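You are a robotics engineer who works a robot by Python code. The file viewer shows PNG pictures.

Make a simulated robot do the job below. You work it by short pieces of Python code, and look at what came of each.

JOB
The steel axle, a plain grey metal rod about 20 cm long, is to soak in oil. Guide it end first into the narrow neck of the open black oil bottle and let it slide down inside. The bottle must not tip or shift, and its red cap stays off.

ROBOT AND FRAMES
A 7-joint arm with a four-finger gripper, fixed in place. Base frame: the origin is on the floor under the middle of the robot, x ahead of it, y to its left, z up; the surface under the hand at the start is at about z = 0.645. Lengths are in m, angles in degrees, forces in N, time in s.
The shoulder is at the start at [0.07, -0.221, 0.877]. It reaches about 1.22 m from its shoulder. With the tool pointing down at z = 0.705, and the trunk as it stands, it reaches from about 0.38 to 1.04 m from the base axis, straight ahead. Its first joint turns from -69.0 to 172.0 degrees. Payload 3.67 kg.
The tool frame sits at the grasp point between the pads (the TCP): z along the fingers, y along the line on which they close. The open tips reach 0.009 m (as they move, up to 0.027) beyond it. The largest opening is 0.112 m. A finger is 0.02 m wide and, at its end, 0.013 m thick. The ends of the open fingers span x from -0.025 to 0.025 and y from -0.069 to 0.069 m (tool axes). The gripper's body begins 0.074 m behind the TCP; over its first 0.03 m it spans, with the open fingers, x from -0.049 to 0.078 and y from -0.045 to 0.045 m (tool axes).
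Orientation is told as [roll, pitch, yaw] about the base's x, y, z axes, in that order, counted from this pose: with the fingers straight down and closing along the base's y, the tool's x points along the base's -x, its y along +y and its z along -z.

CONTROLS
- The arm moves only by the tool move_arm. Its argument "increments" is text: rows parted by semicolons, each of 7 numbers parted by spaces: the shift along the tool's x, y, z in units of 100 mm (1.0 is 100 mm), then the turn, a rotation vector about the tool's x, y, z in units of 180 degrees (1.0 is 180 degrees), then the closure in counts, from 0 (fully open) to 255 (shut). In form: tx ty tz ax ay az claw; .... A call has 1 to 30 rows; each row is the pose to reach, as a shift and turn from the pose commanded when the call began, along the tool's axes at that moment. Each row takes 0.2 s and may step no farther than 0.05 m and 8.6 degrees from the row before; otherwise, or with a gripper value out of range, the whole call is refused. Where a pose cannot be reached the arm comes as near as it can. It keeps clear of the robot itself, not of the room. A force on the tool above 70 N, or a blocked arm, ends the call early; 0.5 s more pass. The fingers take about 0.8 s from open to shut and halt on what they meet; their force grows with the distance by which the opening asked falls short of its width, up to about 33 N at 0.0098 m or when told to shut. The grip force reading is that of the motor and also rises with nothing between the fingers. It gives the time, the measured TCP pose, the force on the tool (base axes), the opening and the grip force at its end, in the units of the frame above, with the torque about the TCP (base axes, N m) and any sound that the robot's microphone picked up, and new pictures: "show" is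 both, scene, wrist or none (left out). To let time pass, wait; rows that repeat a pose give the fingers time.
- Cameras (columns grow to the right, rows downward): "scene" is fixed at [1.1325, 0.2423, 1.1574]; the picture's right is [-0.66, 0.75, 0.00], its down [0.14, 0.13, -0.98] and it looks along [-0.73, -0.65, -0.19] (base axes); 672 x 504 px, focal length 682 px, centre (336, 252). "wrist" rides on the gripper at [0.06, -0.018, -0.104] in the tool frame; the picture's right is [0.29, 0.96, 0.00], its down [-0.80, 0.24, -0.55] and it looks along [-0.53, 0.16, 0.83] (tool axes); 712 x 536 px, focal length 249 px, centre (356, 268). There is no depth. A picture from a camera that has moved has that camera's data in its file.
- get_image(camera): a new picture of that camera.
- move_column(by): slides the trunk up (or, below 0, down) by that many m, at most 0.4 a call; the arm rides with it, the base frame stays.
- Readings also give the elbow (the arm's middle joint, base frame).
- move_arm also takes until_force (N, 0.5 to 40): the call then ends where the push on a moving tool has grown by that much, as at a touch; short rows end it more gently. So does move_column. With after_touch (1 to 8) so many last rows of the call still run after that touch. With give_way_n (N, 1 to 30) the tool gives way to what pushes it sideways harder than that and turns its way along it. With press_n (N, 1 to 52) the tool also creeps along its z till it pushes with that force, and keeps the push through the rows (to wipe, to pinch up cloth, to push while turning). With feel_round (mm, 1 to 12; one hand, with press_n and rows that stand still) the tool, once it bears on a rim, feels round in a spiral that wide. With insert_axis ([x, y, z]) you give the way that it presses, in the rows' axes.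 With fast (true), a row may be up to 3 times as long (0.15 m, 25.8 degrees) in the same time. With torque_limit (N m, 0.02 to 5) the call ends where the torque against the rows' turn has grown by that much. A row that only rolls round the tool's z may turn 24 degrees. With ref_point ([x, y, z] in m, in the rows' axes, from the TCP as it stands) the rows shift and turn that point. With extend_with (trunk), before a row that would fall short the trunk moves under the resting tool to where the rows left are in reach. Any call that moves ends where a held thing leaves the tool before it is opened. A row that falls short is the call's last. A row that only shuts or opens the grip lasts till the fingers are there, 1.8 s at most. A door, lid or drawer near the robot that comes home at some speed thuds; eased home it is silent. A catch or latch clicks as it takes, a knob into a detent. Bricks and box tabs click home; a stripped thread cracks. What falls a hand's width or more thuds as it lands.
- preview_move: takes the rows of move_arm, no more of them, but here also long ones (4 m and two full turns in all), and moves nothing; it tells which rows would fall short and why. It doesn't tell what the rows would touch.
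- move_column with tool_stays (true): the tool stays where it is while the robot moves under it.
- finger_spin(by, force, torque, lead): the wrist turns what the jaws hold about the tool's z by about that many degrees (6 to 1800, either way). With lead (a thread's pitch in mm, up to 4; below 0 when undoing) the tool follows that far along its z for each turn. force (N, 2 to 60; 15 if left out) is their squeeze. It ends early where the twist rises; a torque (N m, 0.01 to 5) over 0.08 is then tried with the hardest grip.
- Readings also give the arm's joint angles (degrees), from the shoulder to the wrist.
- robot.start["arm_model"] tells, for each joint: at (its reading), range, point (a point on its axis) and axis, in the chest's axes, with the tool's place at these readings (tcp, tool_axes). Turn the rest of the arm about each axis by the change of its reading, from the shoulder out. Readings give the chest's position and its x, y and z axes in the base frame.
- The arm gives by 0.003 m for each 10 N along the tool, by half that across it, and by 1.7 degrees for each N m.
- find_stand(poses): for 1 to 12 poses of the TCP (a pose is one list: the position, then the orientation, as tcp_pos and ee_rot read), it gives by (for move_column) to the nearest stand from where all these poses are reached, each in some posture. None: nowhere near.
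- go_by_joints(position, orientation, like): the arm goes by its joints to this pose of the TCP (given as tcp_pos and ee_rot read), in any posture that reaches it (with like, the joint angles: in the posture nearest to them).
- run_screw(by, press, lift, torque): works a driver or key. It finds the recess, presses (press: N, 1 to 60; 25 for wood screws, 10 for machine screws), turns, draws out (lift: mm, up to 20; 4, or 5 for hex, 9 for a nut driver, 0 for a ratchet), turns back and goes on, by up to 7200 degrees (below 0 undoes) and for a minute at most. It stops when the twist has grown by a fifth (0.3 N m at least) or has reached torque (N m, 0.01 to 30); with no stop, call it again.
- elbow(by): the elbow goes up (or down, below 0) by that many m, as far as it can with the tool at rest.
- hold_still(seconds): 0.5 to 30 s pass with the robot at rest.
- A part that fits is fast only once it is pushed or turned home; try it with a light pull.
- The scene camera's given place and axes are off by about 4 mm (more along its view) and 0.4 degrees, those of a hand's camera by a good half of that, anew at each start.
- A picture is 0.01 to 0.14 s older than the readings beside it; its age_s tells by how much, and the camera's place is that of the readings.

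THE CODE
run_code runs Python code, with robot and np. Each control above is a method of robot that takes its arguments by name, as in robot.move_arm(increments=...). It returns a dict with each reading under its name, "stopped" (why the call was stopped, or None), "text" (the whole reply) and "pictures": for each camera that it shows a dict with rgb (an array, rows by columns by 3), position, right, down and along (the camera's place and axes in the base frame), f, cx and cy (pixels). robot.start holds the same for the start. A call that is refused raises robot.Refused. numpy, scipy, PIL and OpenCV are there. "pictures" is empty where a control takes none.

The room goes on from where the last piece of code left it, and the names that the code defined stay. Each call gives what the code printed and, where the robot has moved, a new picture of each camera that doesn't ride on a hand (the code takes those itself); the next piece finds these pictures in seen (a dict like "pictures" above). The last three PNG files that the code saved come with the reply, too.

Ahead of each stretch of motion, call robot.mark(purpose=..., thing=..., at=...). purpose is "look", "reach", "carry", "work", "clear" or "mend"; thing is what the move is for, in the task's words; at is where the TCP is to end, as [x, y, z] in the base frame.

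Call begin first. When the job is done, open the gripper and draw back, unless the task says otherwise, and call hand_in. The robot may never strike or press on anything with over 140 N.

Request:
begin()

```text
The code runs in /workdir/runs/start0.
time: 0.0
tcp_pos: [0.7713, -0.4241, 1.1243]
ee_rot: [0.0, -0.1, 0.0]
wrist_force: [0.4, 0.3, 0.0]
moment: [0.02, 0.0, 0.01]
grip_width: 0.1119
grip_force: 0.1
joint angles: [157.1, 9.6, -10.1, 68.6, -4.7, -87.1, -12.9]
elbow: [0.3046, -0.3169, 1.3344]
trunk travel left (down, up): [-0.325, 0.515]
chest position: [0.0011, -0.0006, 0.8759]
chest axes: [[1.0, -0.0002, -0.0002], [0.0002, 1.0, 0.0004], [0.0002, -0.0004, 1.0]]
at 0 s; pictures: scene
```

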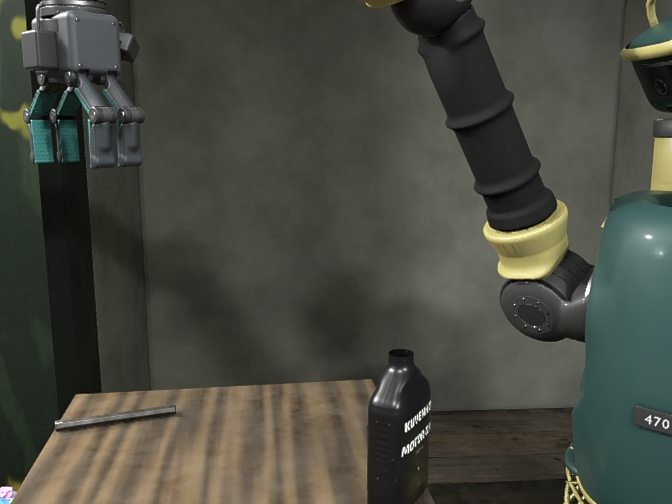

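```python
from PIL import Image
import cv2
print({k:(v if k!='pictures' else None) for k,v in robot.start.items()})
s=robot.get_image(camera='scene'); w=robot.get_image(camera='wrist')
print(s.keys(), s['text'])
S0=s['pictures']['scene']; W0=w['pictures']['wrist']
for P in (S0,W0): print({k:v for k,v in P.items() if k!='rgb'})
Image.fromarray(S0['rgb']).resize((1344,1008),Image.LANCZOS).save('s0.png')
Image.fromarray(W0['rgb']).resize((1424,1072),Image.LANCZOS).save('w0.png')
```

```text
{'stopped': None, 'text': 'time: 0.0\ntcp_pos: [0.7713, -0.4241, 1.1243]\nee_rot: [0.0, -0.1, 0.0]\nwrist_force: [0.4, 0.3, 0.0]\nmoment: [0.02, 0.0, 0.01]\ngrip_width: 0.1119\ngrip_force: 0.1\njoint angles: [157.1, 9.6, -10.1, 68.6, -4.7, -87.1, -12.9]\nelbow: [0.3046, -0.3169, 1.3344]\ntrunk travel left (down, up): [-0.325, 0.515]\nchest position: [0.0011, -0.0006, 0.8759]\nchest axes: [[1.0, -0.0002, -0.0002], [0.0002, 1.0, 0.0004], [0.0002, -0.0004, 1.0]]', 'time': 0.0, 'tcp_pos': [0.7713, -0.4241, 1.1243], 'ee_rot': [0.0, -0.1, 0.0], 'wrist_force': [0.4, 0.3, 0.0], 'moment': [0.02, 0.0, 0.01], 'grip_width': 0.1119, 'grip_force': 0.1, 'joint angles': [157.1, 9.6, -10.1, 68.6, -4.7, -87.1, -12.9], 'elbow': [0.3046, -0.3169, 1.3344], 'trunk travel left (down, up)': [-0.325, 0.515], 'chest position': [0.0011, -0.0006, 0.8759], 'chest axes': [[1.0, -0.0002, -0.0002], [0.0002, 1.0, 0.0004], [0.0002, -0.0004, 1.0]], 'pictures': None, 'arm_model': {'at': [157.09, 9.61, -10.15, 68.57, -4.74, -87.12, -12.87], 'range': [[-66.0, 170.0], [-23.0, 147.0], [-147.0, 147.0], [2.0, 144.0], [-164.0, 164.0], [-115.0, 115.0], [-172.0, 172.0]], 'point': [[0.0698, -0.1358, 0.0002], [0.0698, -0.2211, 0.0002], [0.1297, -0.2471, 0.1419], [0.3021, -0.3141, 0.4575], [0.4527, -0.3517, 0.4862], [0.7705, -0.4244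, 0.47], [0.7705, -0.4244, 0.415]], 'axis': [[0.0, -1.0, 0.0004], [0.9212, -0.0002, -0.3891], [0.3837, -0.1666, 0.9083], [0.2262, 0.9706, 0.0825], [0.9736, -0.2227, -0.0499], [-0.223, -0.9748, 0.0001], [0.0003, -0.0002, -1.0]], 'slides': [False, False, False, False, False, False, False], 'tcp': [0.7706, -0.4244, 0.2485], 'tool_axes': [[-1.0, 0.0003, -0.0003], [0.0003, 1.0, -0.0002], [0.0003, -0.0002, -1.0]]}}
dict_keys(['stopped', 'text', 'taken', 'pictures']) taken
{'position': array([1.1325, 0.2423, 1.1574]), 'right': array([-0.663 ,  0.7486,  0.    ]), 'down': array([ 0.1433,  0.1269, -0.9815]), 'along': array([-0.7348, -0.6507, -0.1914]), 'f': 682.5, 'cx': 336.0, 'cy': 252.0, 'age_s': 0.03}
{'position': array([ 0.7104, -0.443 ,  1.2303]), 'right': array([-2.882e-01,  9.575e-01,  6.000e-04]), 'down': array([0.7976, 0.2397, 0.5534]), 'along': array([ 0.5298,  0.16  , -0.8329]), 'f': 249.0, 'cx': 356.0, 'cy': 268.0, 'age_s': 0.02}
at 0 s; pictures: s0.png, w0.png
```

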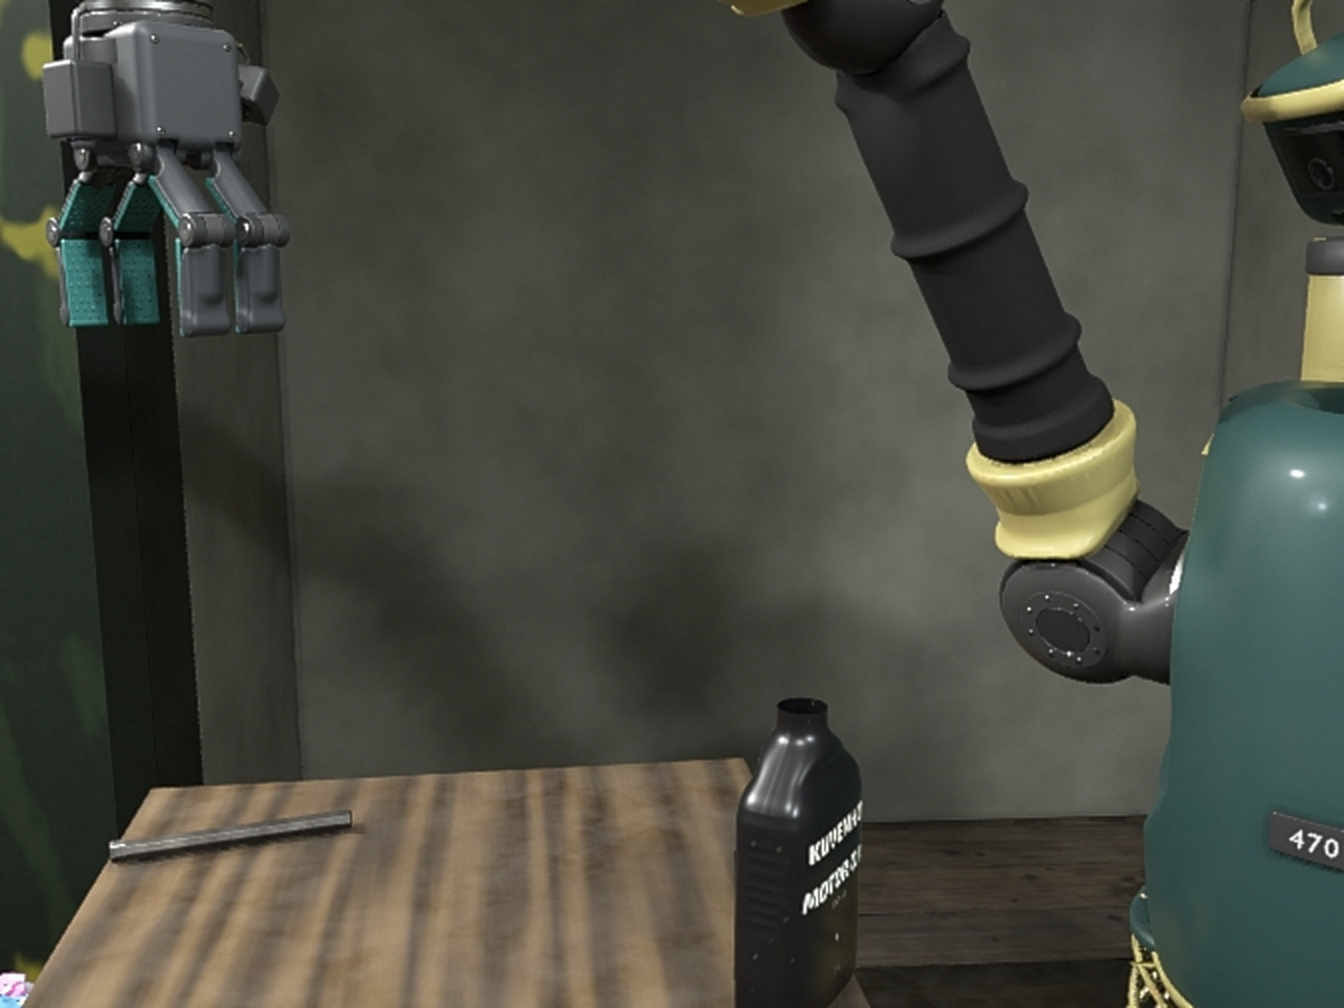

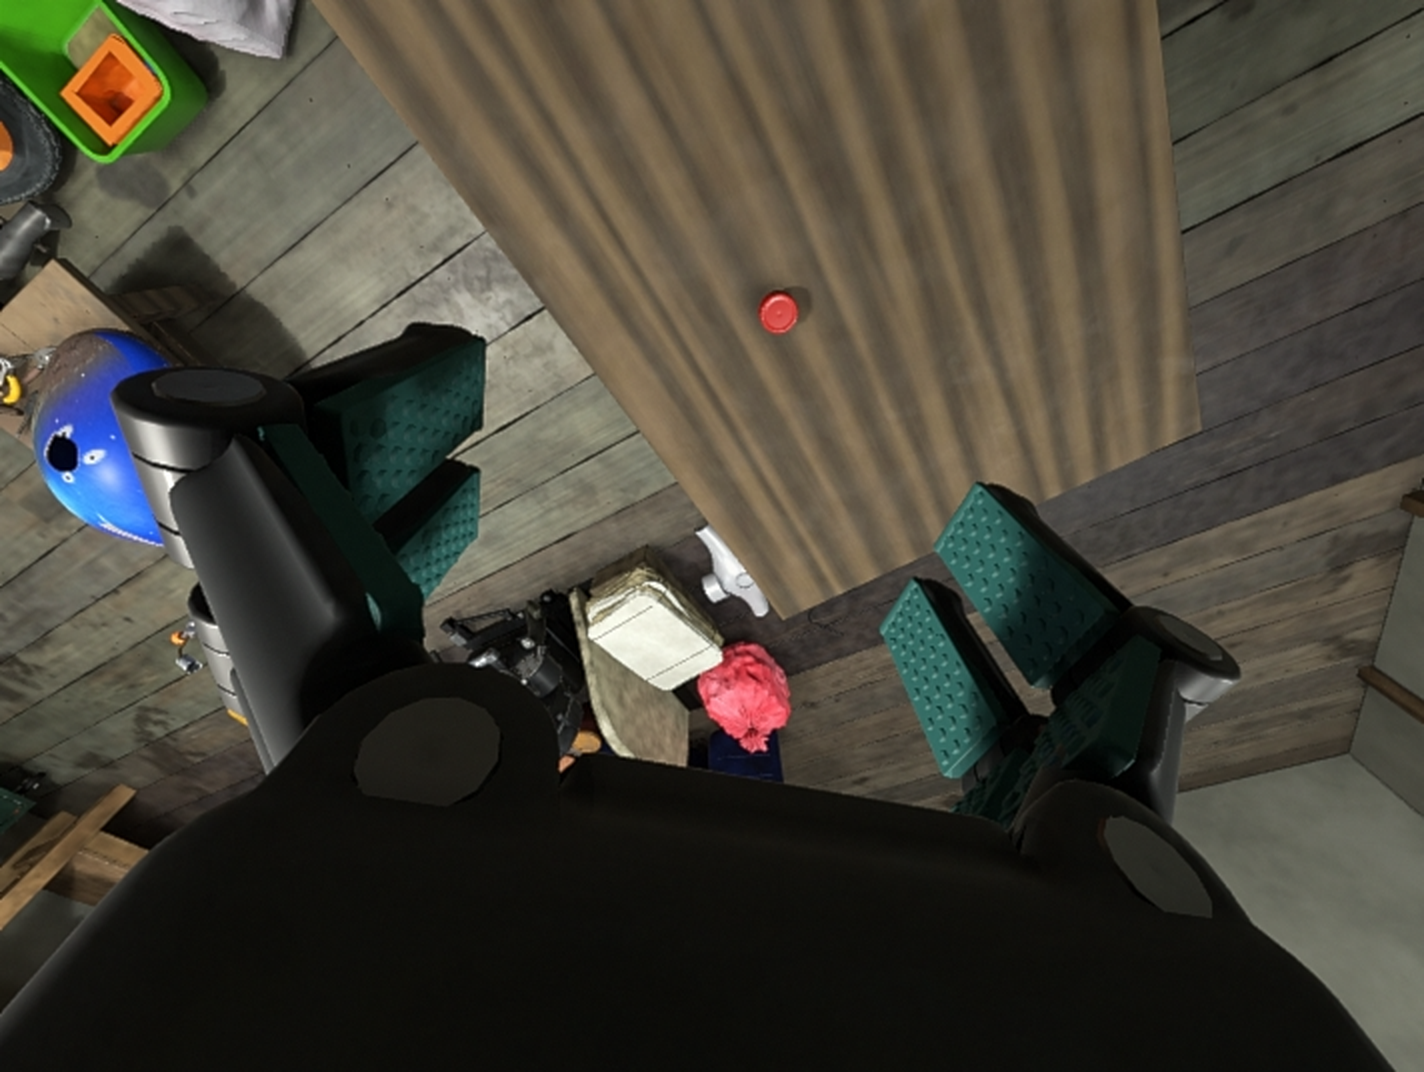

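```python
def ray(P,u,v):
    d=P['along']+P['right']*(u-P['cx'])/P['f']+P['down']*(v-P['cy'])/P['f']
    return P['position'],d/np.linalg.norm(d)
def onz(P,u,v,z):
    o,d=ray(P,u,v); return o+d*(z-o[2])/d[2]
def proj(P,X):
    r=np.asarray(X)-P['position']; z=r@P['along']
    return np.array([P['cx']+P['f']*(r@P['right'])/z,P['cy']+P['f']*(r@P['down'])/z])
def crop(P,u0,v0,u1,v1,k,name,gamma=1.0):
    a=P['rgb'][v0:v1,u0:u1].astype(float)/255
    a=(a**gamma*255).astype(np.uint8)
    Image.fromarray(a).resize(((u1-u0)*k,(v1-v0)*k),Image.BICUBIC).save(name)
for n,(u,v) in dict(rodL=(56,426),rodR=(175,409),tabBL=(76,394),tabBR=(372,379),tabL=(16,504),tabR=(436,504)).items():
    print(n,onz(S0,u,v,0.652 if 'rod' in n else 0.645))
for n,(u,v) in dict(cap=(389,156),c1=(392,309),c2=(600,215),e1=(156,0),e2=(579,0)).items(): print(n,onz(W0,u,v,0.645))
for z in (0.82,0.85,0.88,0.9,0.92): print(z,onz(S0,401,353,z))
crop(S0,40,385,200,445,8,'a.png'); crop(S0,350,335,450,504,6,'b.png',0.6)
```

```text
rodL [ 0.64468051 -0.81680318  0.652     ]
rodR [ 0.47172384 -0.7245714   0.652     ]
tabBL [ 0.5465262  -0.93567136  0.645     ]
tabBR [ 0.11450862 -0.56266113  0.645     ]
tabL [ 0.78920487 -0.64115658  0.645     ]
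tabR [ 0.41170541 -0.21491812  0.645     ]
cap [ 0.78227884 -0.34610425  0.645     ]
c1 [ 1.19924556 -0.17634686  0.645     ]
c2 [0.75821493 0.20214721 0.645     ]
e1 [ 0.67059859 -0.79813705  0.645     ]
e2 [ 0.46989744 -0.13168637  0.645     ]
0.82 [ 0.3540275  -0.31957837  0.82      ]
0.85 [ 0.42324556 -0.26961883  0.85      ]
0.88 [ 0.49246363 -0.21965928  0.88      ]
0.9 [ 0.538609   -0.18635292  0.9       ]
0.92 [ 0.58475438 -0.15304655  0.92      ]
at 0 s; pictures: a.png, b.png
```

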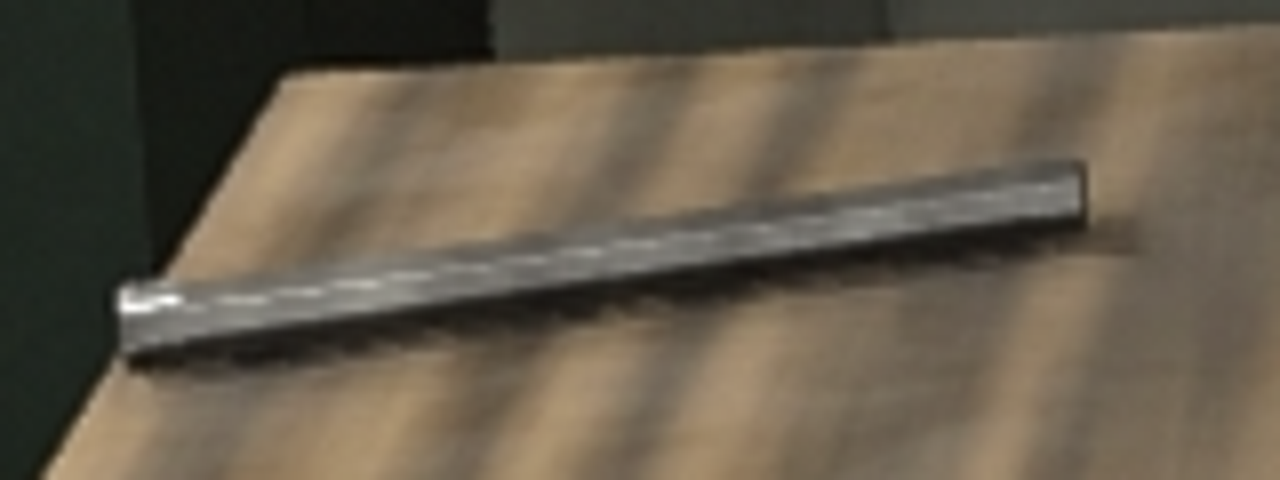

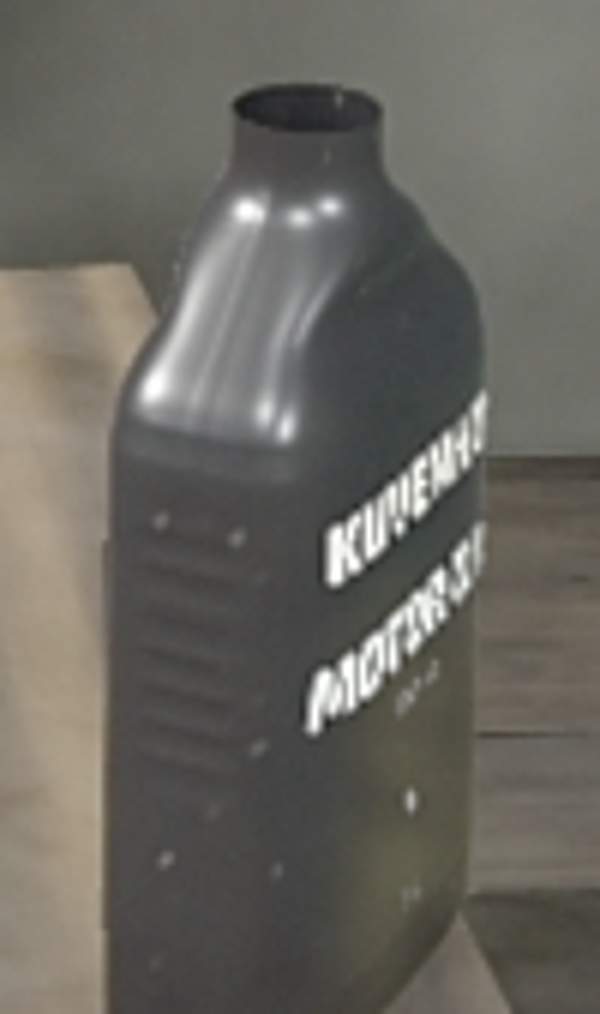

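```python
from scipy.spatial.transform import Rotation as Rot, Slerp
R0=np.diag([-1.,1,-1])
def Rof(e): return Rot.from_euler('xyz',e,degrees=True).as_matrix()@R0
def eof(R): return Rot.from_matrix(R@R0.T).as_euler('xyz',degrees=True)
cur=dict(p=np.array(robot.start['tcp_pos']),R=Rof(robot.start['ee_rot']))
def upd(r):
    cur['p']=np.array(r['tcp_pos']); cur['R']=Rof(r['ee_rot']); cur['r']=r
def rows(poses):
    out=[]
    for p,R,c in poses:
        t=cur['R'].T@(np.asarray(p)-cur['p'])*10
        a=Rot.from_matrix(cur['R'].T@R).as_rotvec()/np.pi
        out.append(' '.join('%.5f'%x for x in (*t,*a))+' %d'%round(c))
    return '; '.join(out)
def Rh(a):
    a=np.radians(a); z=np.array([np.cos(a),np.sin(a),0]); x=np.array([0,0,1.]); return np.c_[x,np.cross(z,x),z]
A=onz(S0,55,425.3,0.652); B=onz(S0,175.3,409,0.652)
d=(B-A)/np.linalg.norm(B-A); yaw=np.degrees(np.arctan2(-d[1],-d[0])); print(A,B,np.linalg.norm(B-A),yaw)
print('bottle base pts',onz(S0,428,487,0.645),onz(S0,414,504,0.645))
Rg=Rof([0,0,yaw]); G=B-d*0.03; G[2]=0.675
for a in (70,90,110,130):
    pv=robot.preview_move(increments=rows([(G+[0,0,0.13],Rg,140),(G,Rg,140),(G+[0,0,0.2],Rg,140),([0.48,-0.33,1.1],Rh(a),140),([0.48,-0.23,1.1],Rh(a),140),([0.48,-0.23,0.92],Rh(a),140)]))
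    print(a,pv['text'])
```

```text
[ 0.64451167 -0.82063025  0.652     ] [ 0.47137078 -0.72417276  0.652     ] 0.1981964042715902 -29.122355494400686
bottle base pts [ 0.38248371 -0.24758773  0.645     ] [ 0.43147919 -0.2372449   0.645     ]
70 would fall short: row 4, 5 (row 4: joint 1, 6 at its end (1 is at the shoulder); short by 0.032 m and 8.0 degrees; another posture of the arm reaches the last pose; with extend_with the robot looks for a place from which the rows are in reach)
90 would fall short: row 4, 5 (row 4: joint 1, 6 at its end (1 is at the shoulder); short by 0.083 m and 18.0 degrees; another posture of the arm reaches the last pose; with extend_with the robot looks for a place from which the rows are in reach)
110 would fall short: row 4, 5 (row 4: joint 1, 6 at its end (1 is at the shoulder); short by 0.126 m and 27.0 degrees; another posture of the arm reaches the last pose; with extend_with the robot looks for a place from which the rows are in reach)
130 would fall short: row 4, 5, 6 (row 4: joint 1, 6 at its end (1 is at the shoulder); short by 0.177 m and 36.0 degrees; another posture of the arm reaches the last pose; with extend_with the robot looks for a place from which the rows are in reach)
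at 0 s; pictures: scene
```

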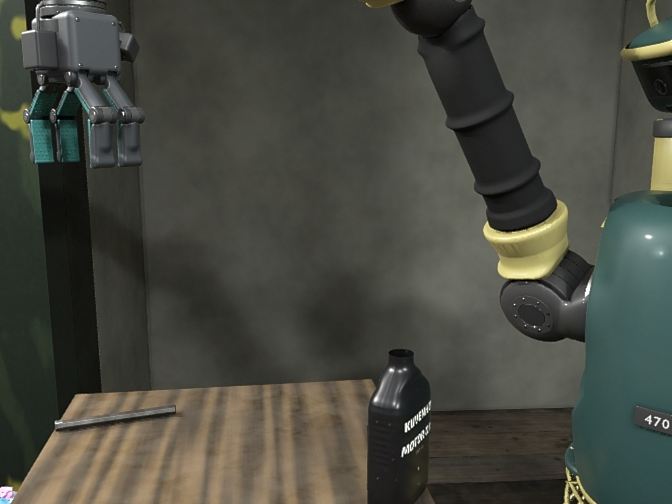

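```python
am=robot.start['arm_model']; q0=np.array(am['at']); PT=np.array(am['point']); AX=np.array(am['axis']); RG=np.array(am['range'])
def fk(q,chest=np.array([0.0011,-0.0006,0.8759])):
    R=np.eye(3); t=np.zeros(3); pts=[]
    for i in range(7):
        pts.append(R@PT[i]+t+chest)
        Ri=Rot.from_rotvec(AX[i]/np.linalg.norm(AX[i])*np.radians(q[i]-q0[i])).as_matrix()
        t=R@(PT[i]-Ri@PT[i])+t; R=R@Ri
    return R@np.array(am['tcp'])+t+chest, R@np.array(am['tool_axes']).T, np.array(pts)
N=np.array([0.423,-0.27,0.85])
for a in (20,35,50,65,80):
    pv=robot.preview_move(increments=rows([(G+[0,0,0.13],Rg,140),(G,Rg,140),(G+[0,0,0.2],Rg,140),(N+[0.02,-0.1,0.21],Rh(a),140),(N+[0,0,0.2],Rh(a),140),(N+[0,0,0.04],Rh(a),140)]))
    print(a,pv['text'],[k for k in pv])
    print('  ',robot.find_stand(poses=[[*G,*eof(Rg)],[*(N+[0,0,0.2]),*eof(Rh(a))],[*(N+[0,0,0.04]),*eof(Rh(a))]])['text'])
```

```text
20 would fall short: row 4, 5, 6 (row 4: joint 1, 4 at its end (1 is at the shoulder); short by 0.032 m and 11.0 degrees; the last pose is in reach with the trunk moved by 0.35 m; with extend_with the robot looks for a place from which the rows are in reach) ['stopped', 'text', 'would fall short', 'pictures']
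solution.py:74: UserWarning: Gimbal lock detected. Setting third angle to zero since it is not possible to uniquely determine all angles.
   by: None
35 would fall short: row 5, 6 (row 5: joint 1, 4 at its end (1 is at the shoulder); short by 0.098 m and 0.0 degrees; the last pose is in reach with the trunk moved by -0.3 m; with extend_with the robot looks for a place from which the rows are in reach) ['stopped', 'text', 'would fall short', 'pictures']
   by: -0.3
50 would fall short: row 5, 6 (row 5: joint 1, 4, 6 at its end (1 is at the shoulder); short by 0.036 m and 0.0 degrees; the last pose is in reach with the trunk moved by -0.25 m; with extend_with the robot looks for a place from which the rows are in reach) ['stopped', 'text', 'would fall short', 'pictures']
   by: -0.3
65 would fall short: row 5, 6 (row 5: joint 1, 6 at its end (1 is at the shoulder); short by 0.102 m and 0.0 degrees; the last pose is in reach with the trunk moved by -0.15 m; with extend_with the robot looks for a place from which the rows are in reach) ['stopped', 'text', 'would fall short', 'pictures']
   by: -0.2
80 would fall short: row 4, 5 (row 4: joint 1, 6 at its end (1 is at the shoulder); short by 0.043 m and 12.0 degrees; another posture of the arm reaches the last pose; with extend_with the robot looks for a place from which the rows are in reach) ['stopped', 'text', 'would fall short', 'pictures']
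   by: 0.0
at 0 s; pictures: scene
```

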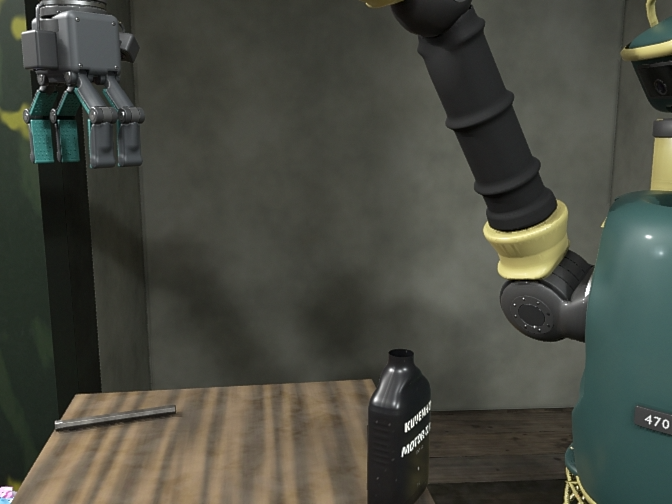

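```python
import warnings; warnings.filterwarnings('ignore')
from scipy.optimize import least_squares
AXn=AX/np.linalg.norm(AX,axis=1)[:,None]
def rod_(ax,th):
    K=np.array([[0,-ax[2],ax[1]],[ax[2],0,-ax[0]],[-ax[1],ax[0],0]]); return np.eye(3)+np.sin(th)*K+(1-np.cos(th))*K@K
TA=np.array(am['tool_axes']).T; TC=np.array(am['tcp'])
def fkj(q,dz=0):
    chest=np.array([0.0011,-0.0006,0.8759+dz]); R=np.eye(3); t=np.zeros(3); pts=[];axs=[]
    for i in range(7):
        pts.append(R@PT[i]+t+chest); axs.append(R@AXn[i])
        Ri=rod_(AXn[i],np.radians(q[i]-q0[i])); t=R@(PT[i]-Ri@PT[i])+t; R=R@Ri
    p=R@TC+t+chest; pts=np.array(pts); axs=np.array(axs)
    J=np.r_[np.cross(axs,p-pts).T,axs.T]
    return p,R@TA,pts,J
def ik(p,R,q,dz=0,it=150,cen=0.3):
    q=np.array(q,float)
    for k in range(it):
        pp,RR,pts,J=fkj(q,dz)
        e=np.r_[p-pp,Rot.from_matrix(R@RR.T).as_rotvec()]
        Ji=J.T@np.linalg.inv(J@J.T+1e-4*np.eye(6))
        m1=np.maximum(q-RG[:,0],1); m2=np.maximum(RG[:,1]-q,1)
        g=(np.exp(-m1/15)-np.exp(-m2/15))*cen*(k<it-10)
        dq=Ji@e+(np.eye(7)-Ji@J)@g
        dq*=min(1,0.2/max(1e-9,np.abs(dq).max()))
        q=np.clip(q+np.degrees(dq),RG[:,0],RG[:,1])
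    return q,np.linalg.norm(e),pts[3]
qg,e,el=ik(G,Rg,q0); print('grasp',qg.round(),e,el.round(2))
for dz in (0,0.15,0.3):
  for a in (60,80,100,120):
    for h in (0.2,0.04):
        q,e,el=ik(N+[0,0,h],Rh(a),[90,70,-70,110,0,-60,0],dz)
        print(dz,a,h,q.round(),round(e,4),el.round(2),'margin',np.minimum(q-RG[:,0],RG[:,1]-q).min().round())
```

```text
grasp [134.  14. -56. 105.  44. -47. -56.] 5.67767334391975e-16 [ 0.44 -0.38  1.21]
0 60 0.2 [ 170.  -12.  -53.  144.   81. -115.   35.] 0.0179 [ 0.18 -0.14  1.38] margin 0.0
0 60 0.04 [162.  10. -45. 144.  76. -98.  10.] 0.0944 [ 0.25 -0.34  1.35] margin 0.0
0 80 0.2 [ 170.   -3.  -44.  136.   67. -115.   33.] 0.0481 [ 0.19 -0.22  1.38] margin 0.0
0 80 0.04 [162.  15. -38. 140.  61. -98.  14.] 0.0 [ 0.25 -0.38  1.34] margin 4.0
0 100 0.2 [ 170.    7.  -33.  128.   54. -115.   34.] 0.0571 [ 0.19 -0.3   1.38] margin 0.0
0 100 0.04 [162.  22. -28. 132.  46. -98.  22.] 0.0 [ 0.25 -0.43  1.32] margin 8.0
0 120 0.2 [  61.   -5. -145.  122.  -41. -115. -158.] 0.0007 [ 0.54 -0.19  0.65] margin 0.0
0 120 0.04 [162.  37. -13. 126.  29. -96.  38.] 0.0 [ 0.23 -0.54  1.25] margin 8.0
0.15 60 0.2 [163.   8. -45. 144.  76. -99.  11.] 0.093 [ 0.24 -0.32  1.51] margin 0.0
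0.15 60 0.04 [147.  33. -35. 144.  75. -84.  -9.] 0.0337 [ 0.33 -0.52  1.37] margin 0.0
0.15 80 0.2 [163.  14. -38. 140.  61. -99.  16.] 0.0 [ 0.25 -0.37  1.49] margin 4.0
0.15 80 0.04 [147.  33. -30. 137.  57. -83.   2.] 0.0 [ 0.33 -0.52  1.37] margin 7.0
0.15 100 0.2 [163.  21. -29. 132.  46. -99.  22.] 0.0 [ 0.24 -0.42  1.47] margin 7.0
0.15 100 0.04 [147.  37. -21. 130.  39. -83.  15.] 0.0 [ 0.32 -0.55  1.35] margin 14.0
0.15 120 0.2 [163.  36. -13. 126.  29. -97.  38.] 0.0 [ 0.22 -0.54  1.41] margin 7.0
0.15 120 0.04 [145.  57.  -0. 124.  14. -82.  42.] 0.0 [ 0.27 -0.66  1.24] margin 20.0
0.3 60 0.2 [148.  31. -36. 144.  75. -85.  -8.] 0.0424 [ 0.32 -0.51  1.53] margin 0.0
0.3 60 0.04 [130.  57. -19. 136.  69. -67. -16.] 0.0 [ 0.3  -0.66  1.33] margin 8.0
0.3 80 0.2 [148.  31. -31. 138.  58. -84.   3.] 0.0 [ 0.33 -0.51  1.53] margin 6.0
0.3 80 0.04 [130.  55. -14. 129.  48. -66.   2.] 0.0 [ 0.32 -0.65  1.34] margin 15.0
0.3 100 0.2 [148.  36. -21. 130.  40. -84.  15.] 0.0 [ 0.32 -0.54  1.51] margin 14.0
0.3 100 0.04 [127.  58.  -3. 122.  25. -68.  21.] 0.0 [ 0.31 -0.66  1.31] margin 22.0
0.3 120 0.2 [146.  55.  -2. 124.  15. -82.  42.] 0.0 [ 0.26 -0.65  1.4 ] margin 20.0
0.3 120 0.04 [119.  58.  11. 116.   8. -77.  34.] 0.0 [ 0.34 -0.66  1.28] margin 28.0
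at 0 s; pictures: none, as the robot has not moved
```

```python
def ease(n):
    t=np.arange(1,n+1)/n; return 0.5-0.5*np.cos(np.pi*t)
def path(p1,R1,c0,c1,n,ctrl=None):
    p0=cur['p']; R_0=cur['R']; rv=Rot.from_matrix(R_0.T@R1).as_rotvec(); out=[]
    for s in ease(n):
        p=p0+(np.asarray(p1)-p0)*s if ctrl is None else (1-s)**2*p0+2*s*(1-s)*np.asarray(ctrl)+s*s*np.asarray(p1)
        out.append((p,R_0@Rot.from_rotvec(rv*s).as_matrix(),c0+(c1-c0)*s))
    return out
def go(poses,**k):
    r=robot.move_arm(increments=rows(poses),**k); upd(r); print(r['text']); return r
def savew(P,name,k=2,marks=()):
    im=cv2.resize(P['rgb'],None,fx=k,fy=k,interpolation=cv2.INTER_CUBIC)
    for X in marks:
        u,v=(proj(P,X)+0.5)*k; cv2.circle(im,(int(u),int(v)),3,(255,0,255),-1)
    Image.fromarray(im).save(name)
Pre=G+[0,0,0.09]
ps=path(Pre,Rg,0,130,21,ctrl=Pre+[0.03,0.035,0.17])
print(robot.preview_move(increments=rows(ps))['text'])
robot.mark(purpose='reach',thing='steel axle',at=[float(x) for x in Pre])
r=go(ps)
W1=robot.get_image(camera='wrist')['pictures']['wrist']
savew(W1,'w1.png',marks=[A,B])
```

```text
every row is in reach
time: 5.2
tcp_pos: [0.4958, -0.7408, 0.765]
ee_rot: [0.0, 0.2, -29.1]
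wrist_force: [-0.5, 0.3, 0.4]
moment: [0.0, 0.02, 0.0]
grip_width: 0.0548
grip_force: 0.0
joint angles: [156.0, 21.8, -47.7, 103.0, 5.7, -45.5, -26.1]
elbow: [0.2841, -0.4379, 1.2977]
joints allow a turn about the tool's z of: [240.0, -170.0]
trunk travel left (down, up): [-0.325, 0.515]
chest position: [0.0011, -0.0009, 0.876]
chest axes: [[1.0, 0.0, -0.0002], [0.0, 1.0, 0.0007], [0.0002, -0.0007, 1.0]]
at 5 s; pictures: scene, w1.png
```

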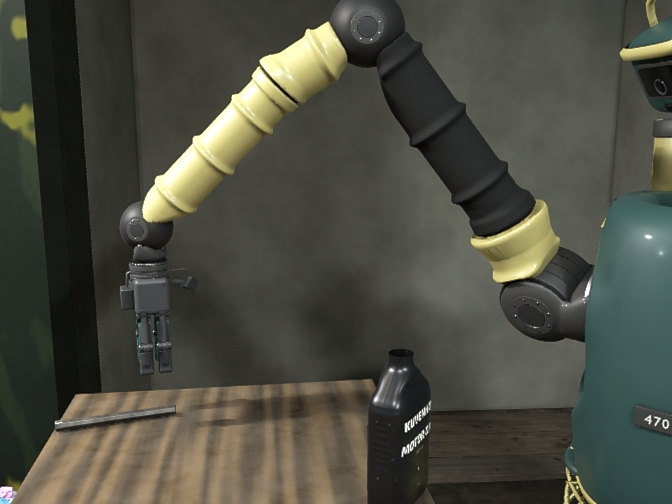

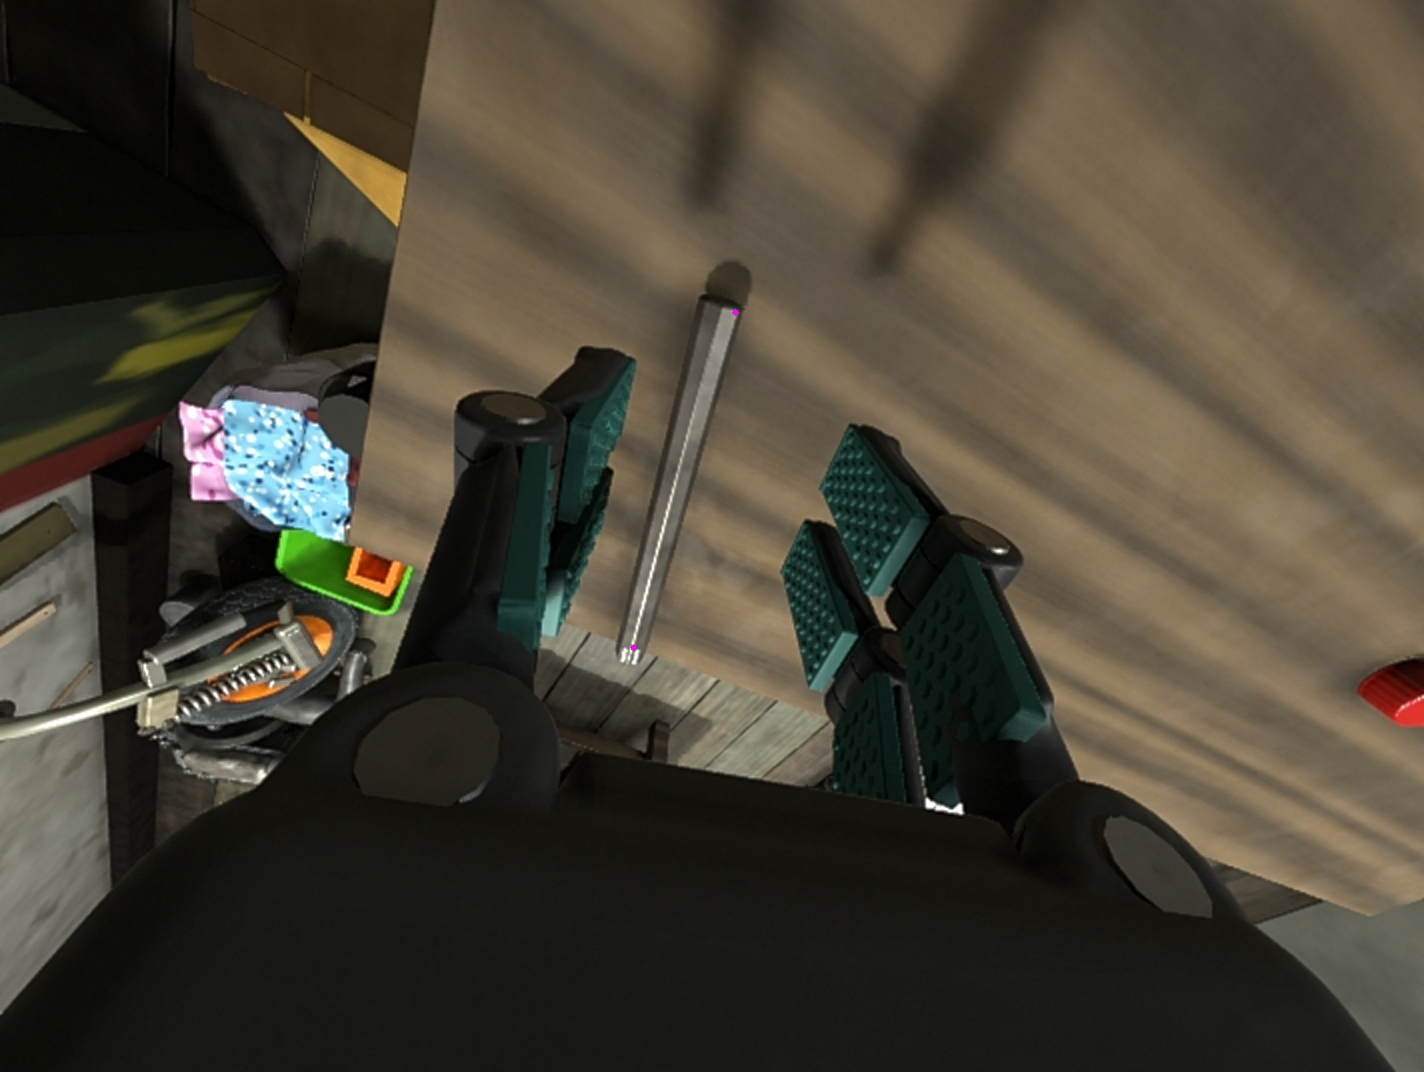

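```python
def tri(obs):
    M=np.zeros((3,3)); b=np.zeros(3); rs=[ray(*o) for o in obs]
    for o,d_ in rs:
        Q=np.eye(3)-np.outer(d_,d_); M+=Q; b+=Q@o
    X=np.linalg.solve(M,b); return X.round(4),[round(float(np.linalg.norm(np.cross(X-o,d_))),4) for o,d_ in rs]
print('B',tri([(S0,175.0,408.6),(W1,359.5,151.5)]))
print('A',tri([(S0,54.6,424.8),(W1,314,329)]))
print('corner',tri([(W0,392,309),(W1,684,457)]))
for z in (0.648,0.653,0.658):
    b=onz(W1,359.5,151.5,z); a=onz(W1,314,329,z); print(z,a,b,np.linalg.norm(a-b),np.degrees(np.arctan2(*(a-b)[[1,0]])), 'dia',np.linalg.norm(onz(W1,349,150,z)-onz(W1,370,154,z)))
# table side edge in two wrist views
for z in (0.635,0.645,0.655):
    e0=onz(W0,156,0,z); e1=onz(W0,392,309,z); n=np.cross(e1-e0,[0,0,1]); n/=np.linalg.norm(n)
    print(z,[round(float((onz(W1,u,v,z)-e0)@n),4) for u,v in ((285,312),(330,329.5),(410,359),(640,441))],[round(float((onz(S0,u,v,z)-e0)@n),4) for u,v in ((76,394),(16,504))])
crop(W1,280,120,440,350,5,'a.png')
S1=seen['scene']; crop(S1,100,290,220,430,8,'b.png',0.7)
print(proj(S1,cur['p']),proj(S1,cur['p']-[0,0,0.025]))
```

```text
B (array([ 0.4677, -0.7299,  0.6498]), [0.0003, 0.0003])
A (array([ 0.6464, -0.8224,  0.6552]), [0.003, 0.003])
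corner (array([ 1.1943, -0.179 ,  0.6509]), [0.0, 0.0])
0.648 [ 0.65714523 -0.82837285  0.648     ] [ 0.46766684 -0.72971144  0.648     ] 0.21362615084649103 -27.505996723928053 dia 0.017357295439694425
0.653 [ 0.6521193  -0.82605568  0.653     ] [ 0.4669297  -0.72962743  0.653     ] 0.20879079206771112 -27.50599672392803 dia 0.016964418675554586
0.658 [ 0.64709338 -0.8237385   0.658     ] [ 0.46619256 -0.72954343  0.658     ] 0.20395543328893131 -27.505996723928014 dia 0.016571541911414932
0.635 [0.0084, 0.0106, 0.012, 0.0104] [-0.0027, -0.0087]
0.645 [0.0017, 0.0037, 0.005, 0.0036] [-0.0054, -0.0113]
0.655 [-0.0051, -0.0031, -0.0019, -0.0033] [-0.0082, -0.014]
[154.89927558 349.61269846] [155.62905263 363.32266067]
at 5 s; pictures: a.png, b.png
```

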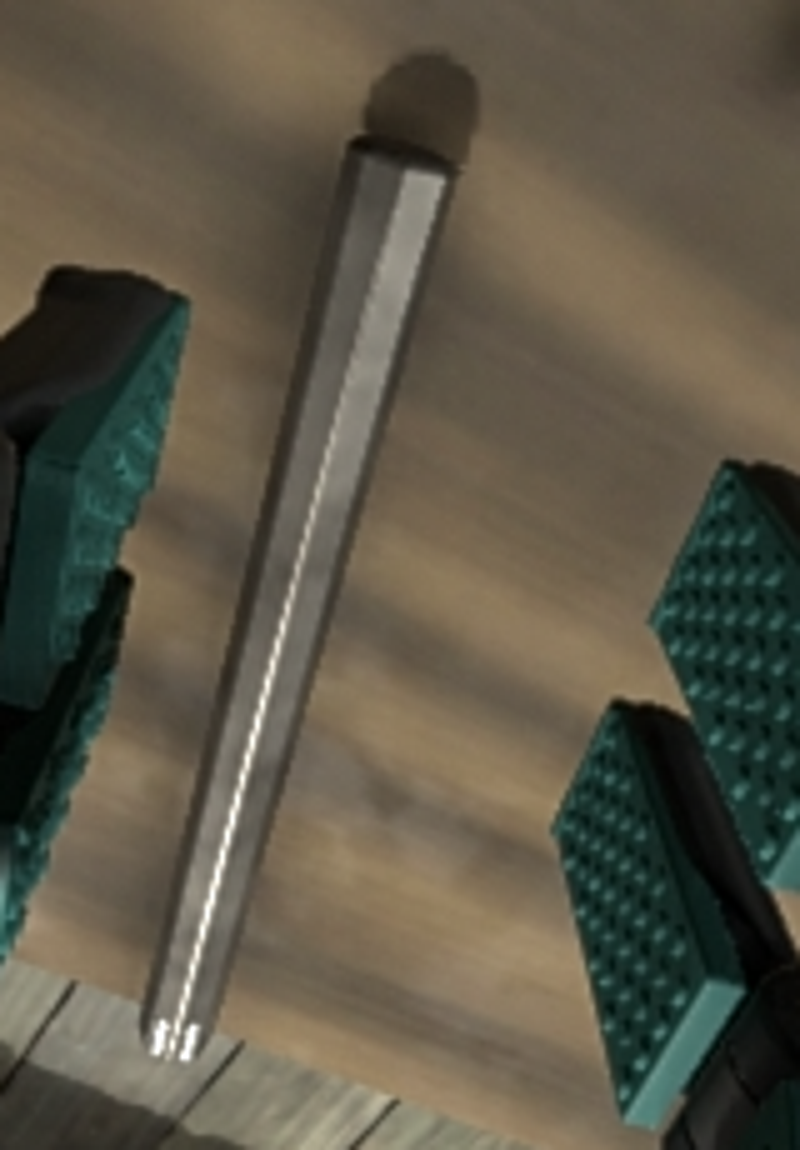

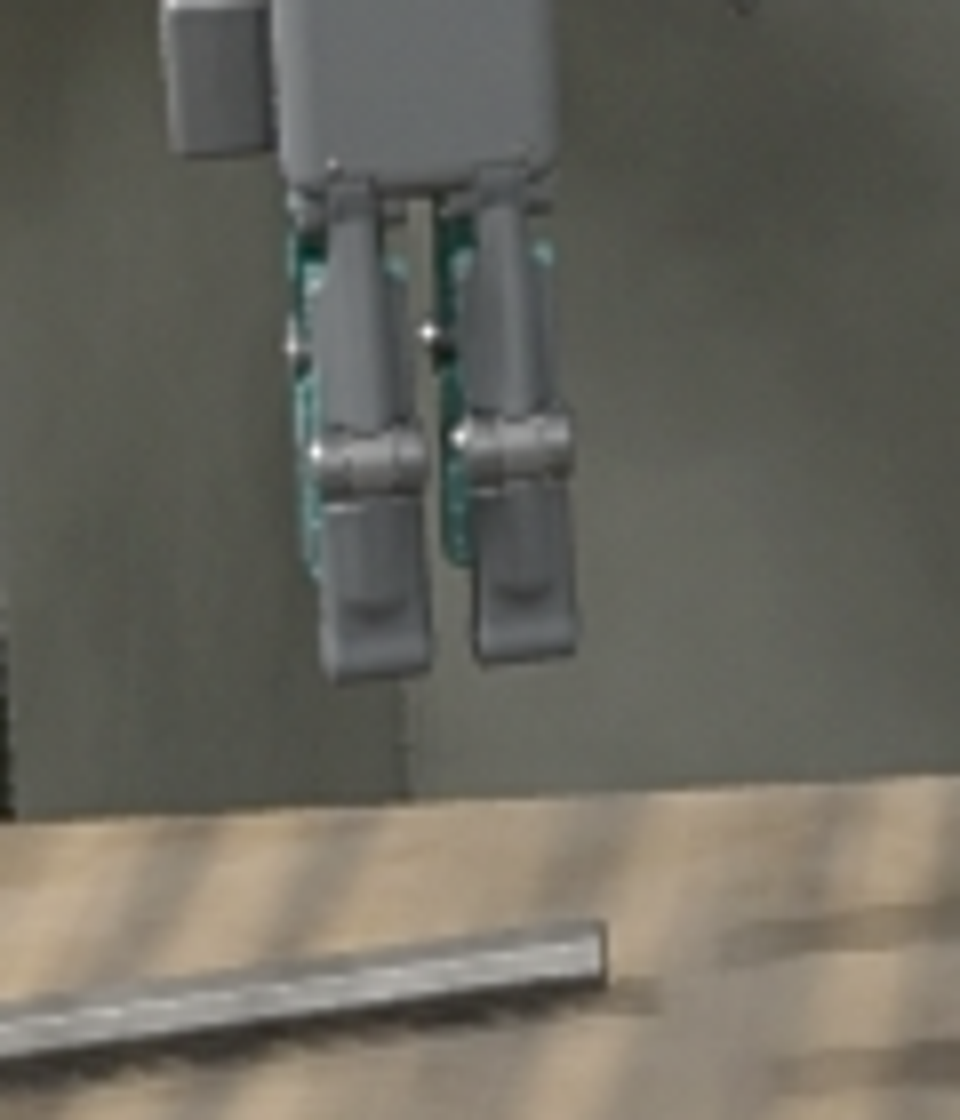

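```python
B=onz(W1,359.5,151.5,0.655); A=onz(W1,314.5,328,0.655); d=(B-A)/np.linalg.norm(B-A); yaw=np.degrees(np.arctan2(-d[1],-d[0]))
Rg=Rof([0,0,yaw]); G=B-d*0.029; G[2]=0.69; print(G,yaw)
robot.mark(purpose='reach',thing='steel axle',at=[float(G[0]),float(G[1]),0.675])
r=go(path(G,Rg,130,160,7))
W2=robot.get_image(camera='wrist')['pictures']['wrist']
savew(W2,'w2.png',marks=[A,B])
S2=robot.get_image(camera='scene')['pictures']['scene']; crop(S2,100,340,220,440,8,'b.png',0.7)
```

```text
[ 0.49237554 -0.74295109  0.69      ] -27.425523764519465
time: 7.2
tcp_pos: [0.4938, -0.7414, 0.6923]
ee_rot: [0.0, 0.1, -27.8]
wrist_force: [0.1, -0.1, -0.2]
moment: [-0.03, -0.03, 0.0]
grip_width: 0.0421
grip_force: 0.1
joint angles: [152.3, 26.3, -45.5, 104.4, 5.2, -38.3, -27.4]
elbow: [0.3047, -0.4769, 1.2651]
joints allow a turn about the tool's z of: [250.0, -170.0]
trunk travel left (down, up): [-0.325, 0.515]
chest position: [0.0011, -0.0009, 0.876]
chest axes: [[1.0, 0.0, -0.0002], [0.0, 1.0, 0.0007], [0.0002, -0.0007, 1.0]]
at 7 s; pictures: scene, w2.png, b.png
```

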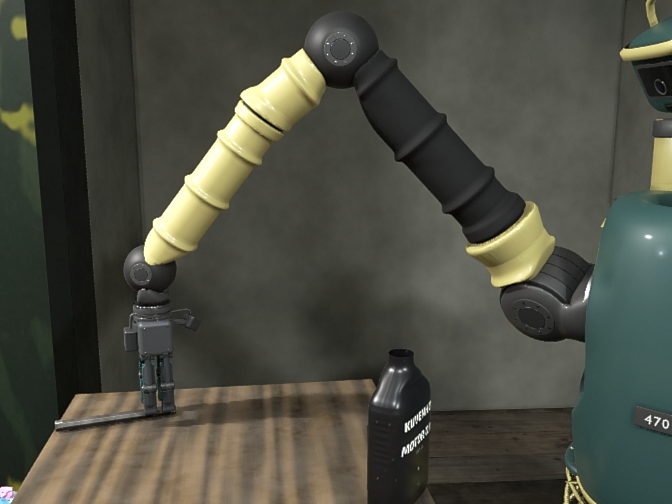

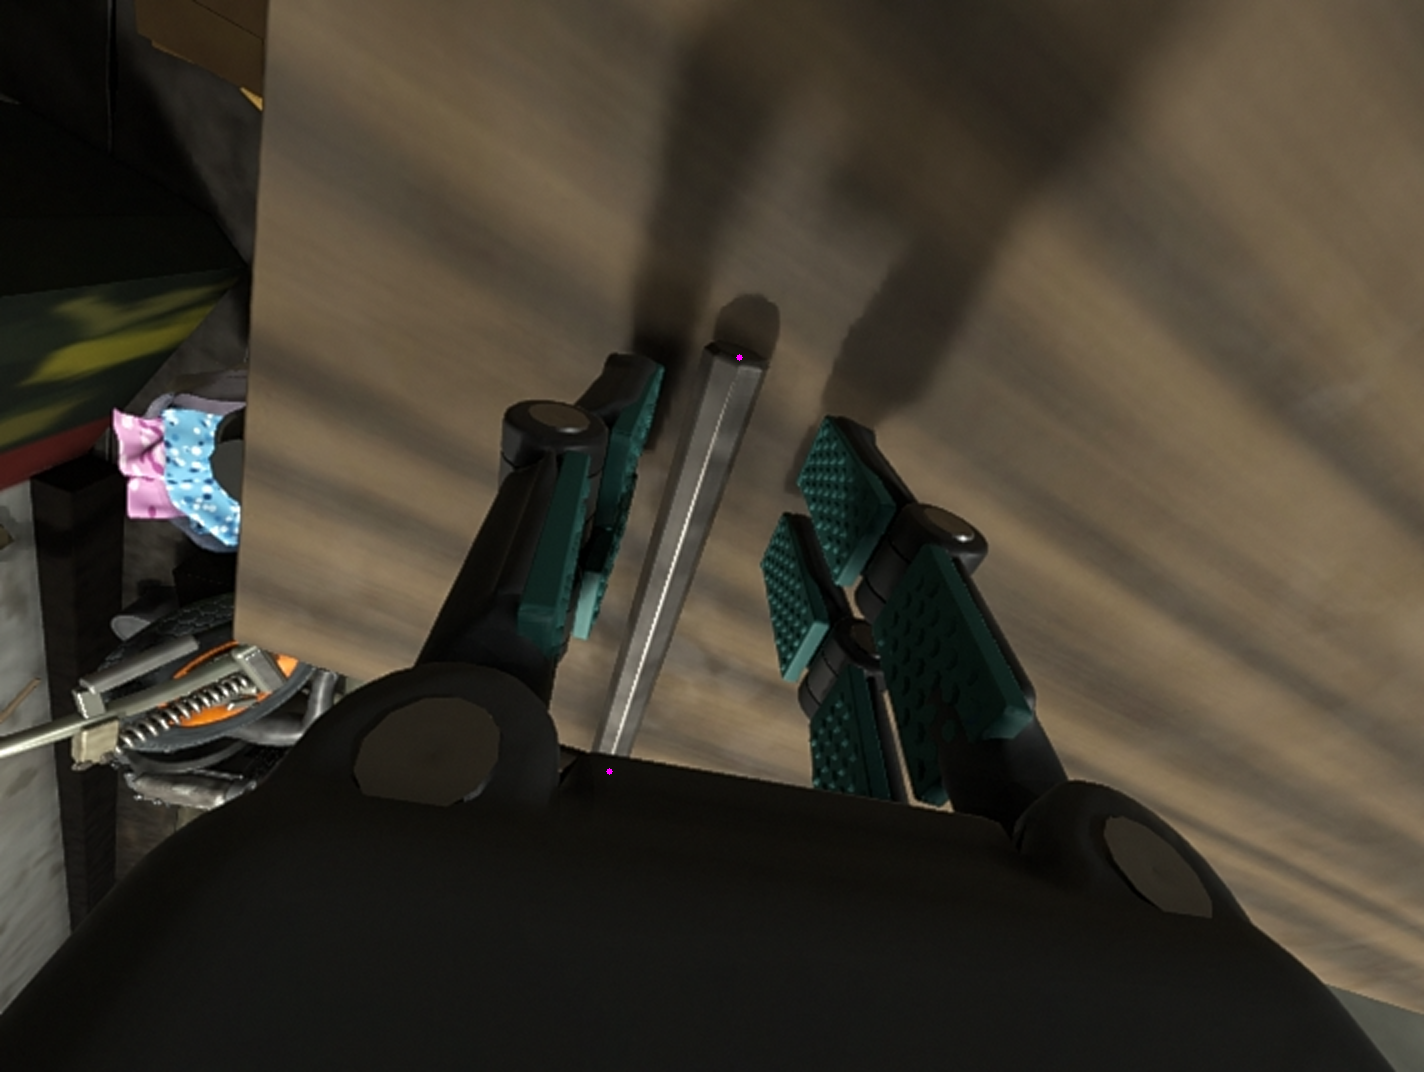

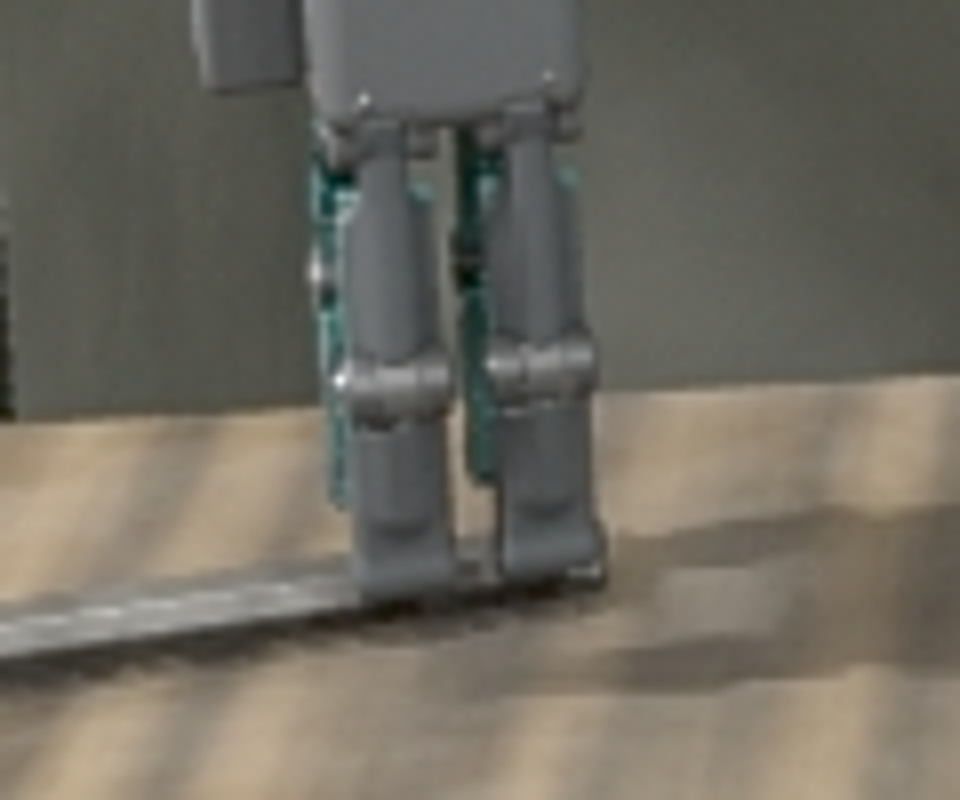

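```python
print(W1['position'],W2['position'],cur['p']+cur['R']@[0.06,-0.018,-0.104])
def edge(P,p0,p1,n=25,w=5):
    g=cv2.GaussianBlur(P['rgb'].astype(np.float32),(0,0),0.7); p0=np.array(p0,float); p1=np.array(p1,float)
    t=(p1-p0)/np.linalg.norm(p1-p0); nn=np.array([-t[1],t[0]]); out=[]
    for s in np.linspace(0,1,n):
        c=p0+(p1-p0)*s; ks=np.arange(-w,w+0.01,0.1); pts=(c+ks[:,None]*nn).astype(np.float32)
        v=np.stack([__import__('scipy.ndimage').ndimage.map_coordinates(g[...,i],[pts[:,1],pts[:,0]],order=3) for i in range(3)],1)
        gr=np.linalg.norm(np.gradient(v,axis=0),axis=1); out.append(pts[gr.argmax()])
    out=np.array(out); vx,vy,x0,y0=cv2.fitLine(out,cv2.DIST_HUBER,0,.01,.01).ravel()
    v=np.array([vx,vy]); c=np.array([x0,y0]); return c+v*((p0-c)@v),c+v*((p1-c)@v)
e1=edge(W1,(217,5),(188,185)); e2=edge(W2,(134,5),(122,190)); print(e1,e2)
for z in (0.64,0.645,0.65):
    a0,a1=[onz(W1,*p,z) for p in e1]; n=np.cross(a1-a0,[0,0,1]); n/=np.linalg.norm(n)
    print(z,[round(float((onz(W2,*p,z)-a0)@n),4) for p in e2])
L=edge(W2,(349,185),(301,365),w=4); Rr=edge(W2,(380,192),(319,367),w=4)
for z in (0.65,0.655):
    print(z,[(cur['R'].T@(onz(W2,*p,z)-cur['p'])).round(4) for p in (*L,*Rr,(368,178))])
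# finger pad corners in tool frame, assuming y=+-0.021
for (u,v),y in (((331.5,184),-0.021),((414,209),0.021),((398,241),0.021),((392,257),0.021),((380,281),0.021)):
    o,dd=ray(W2,u,v); o=cur['R'].T@(o-cur['p']); dd=cur['R'].T@dd
    print((o+dd*(0.026-o[2])/dd[2]).round(4))
```

```text
[ 0.4351 -0.726   0.8689] [ 0.4317 -0.7298  0.7949] [ 0.43249083 -0.72942396  0.79640456]
(array([216.88467029,   4.9809023 ]), array([187.10509942, 184.8518432 ])) (array([133.73331376,   4.98488797]), array([123.24207941, 190.07040235]))
0.64 [0.0038, 0.004]
0.645 [0.0027, 0.0029]
0.65 [0.0017, 0.0019]
0.65 [array([ 0.0217, -0.0087,  0.0423]), array([-0.1519, -0.0079,  0.042 ]), array([0.023 , 0.0074, 0.0423]), array([-0.1495,  0.0066,  0.042 ]), array([ 0.0284, -0.0024,  0.0423])]
0.655 [array([ 0.023 , -0.0091,  0.0373]), array([-0.1446, -0.0083,  0.037 ]), array([0.0242, 0.0065, 0.0373]), array([-0.1422,  0.0057,  0.0371]), array([ 0.0295, -0.0029,  0.0374])]
[ 0.0239 -0.021   0.026 ]
[0.0239 0.0244 0.026 ]
[0.0036 0.0235 0.026 ]
[-0.0075  0.0241  0.026 ]
[-0.0265  0.0233  0.026 ]
at 7 s; pictures: none, as the robot has not moved
```

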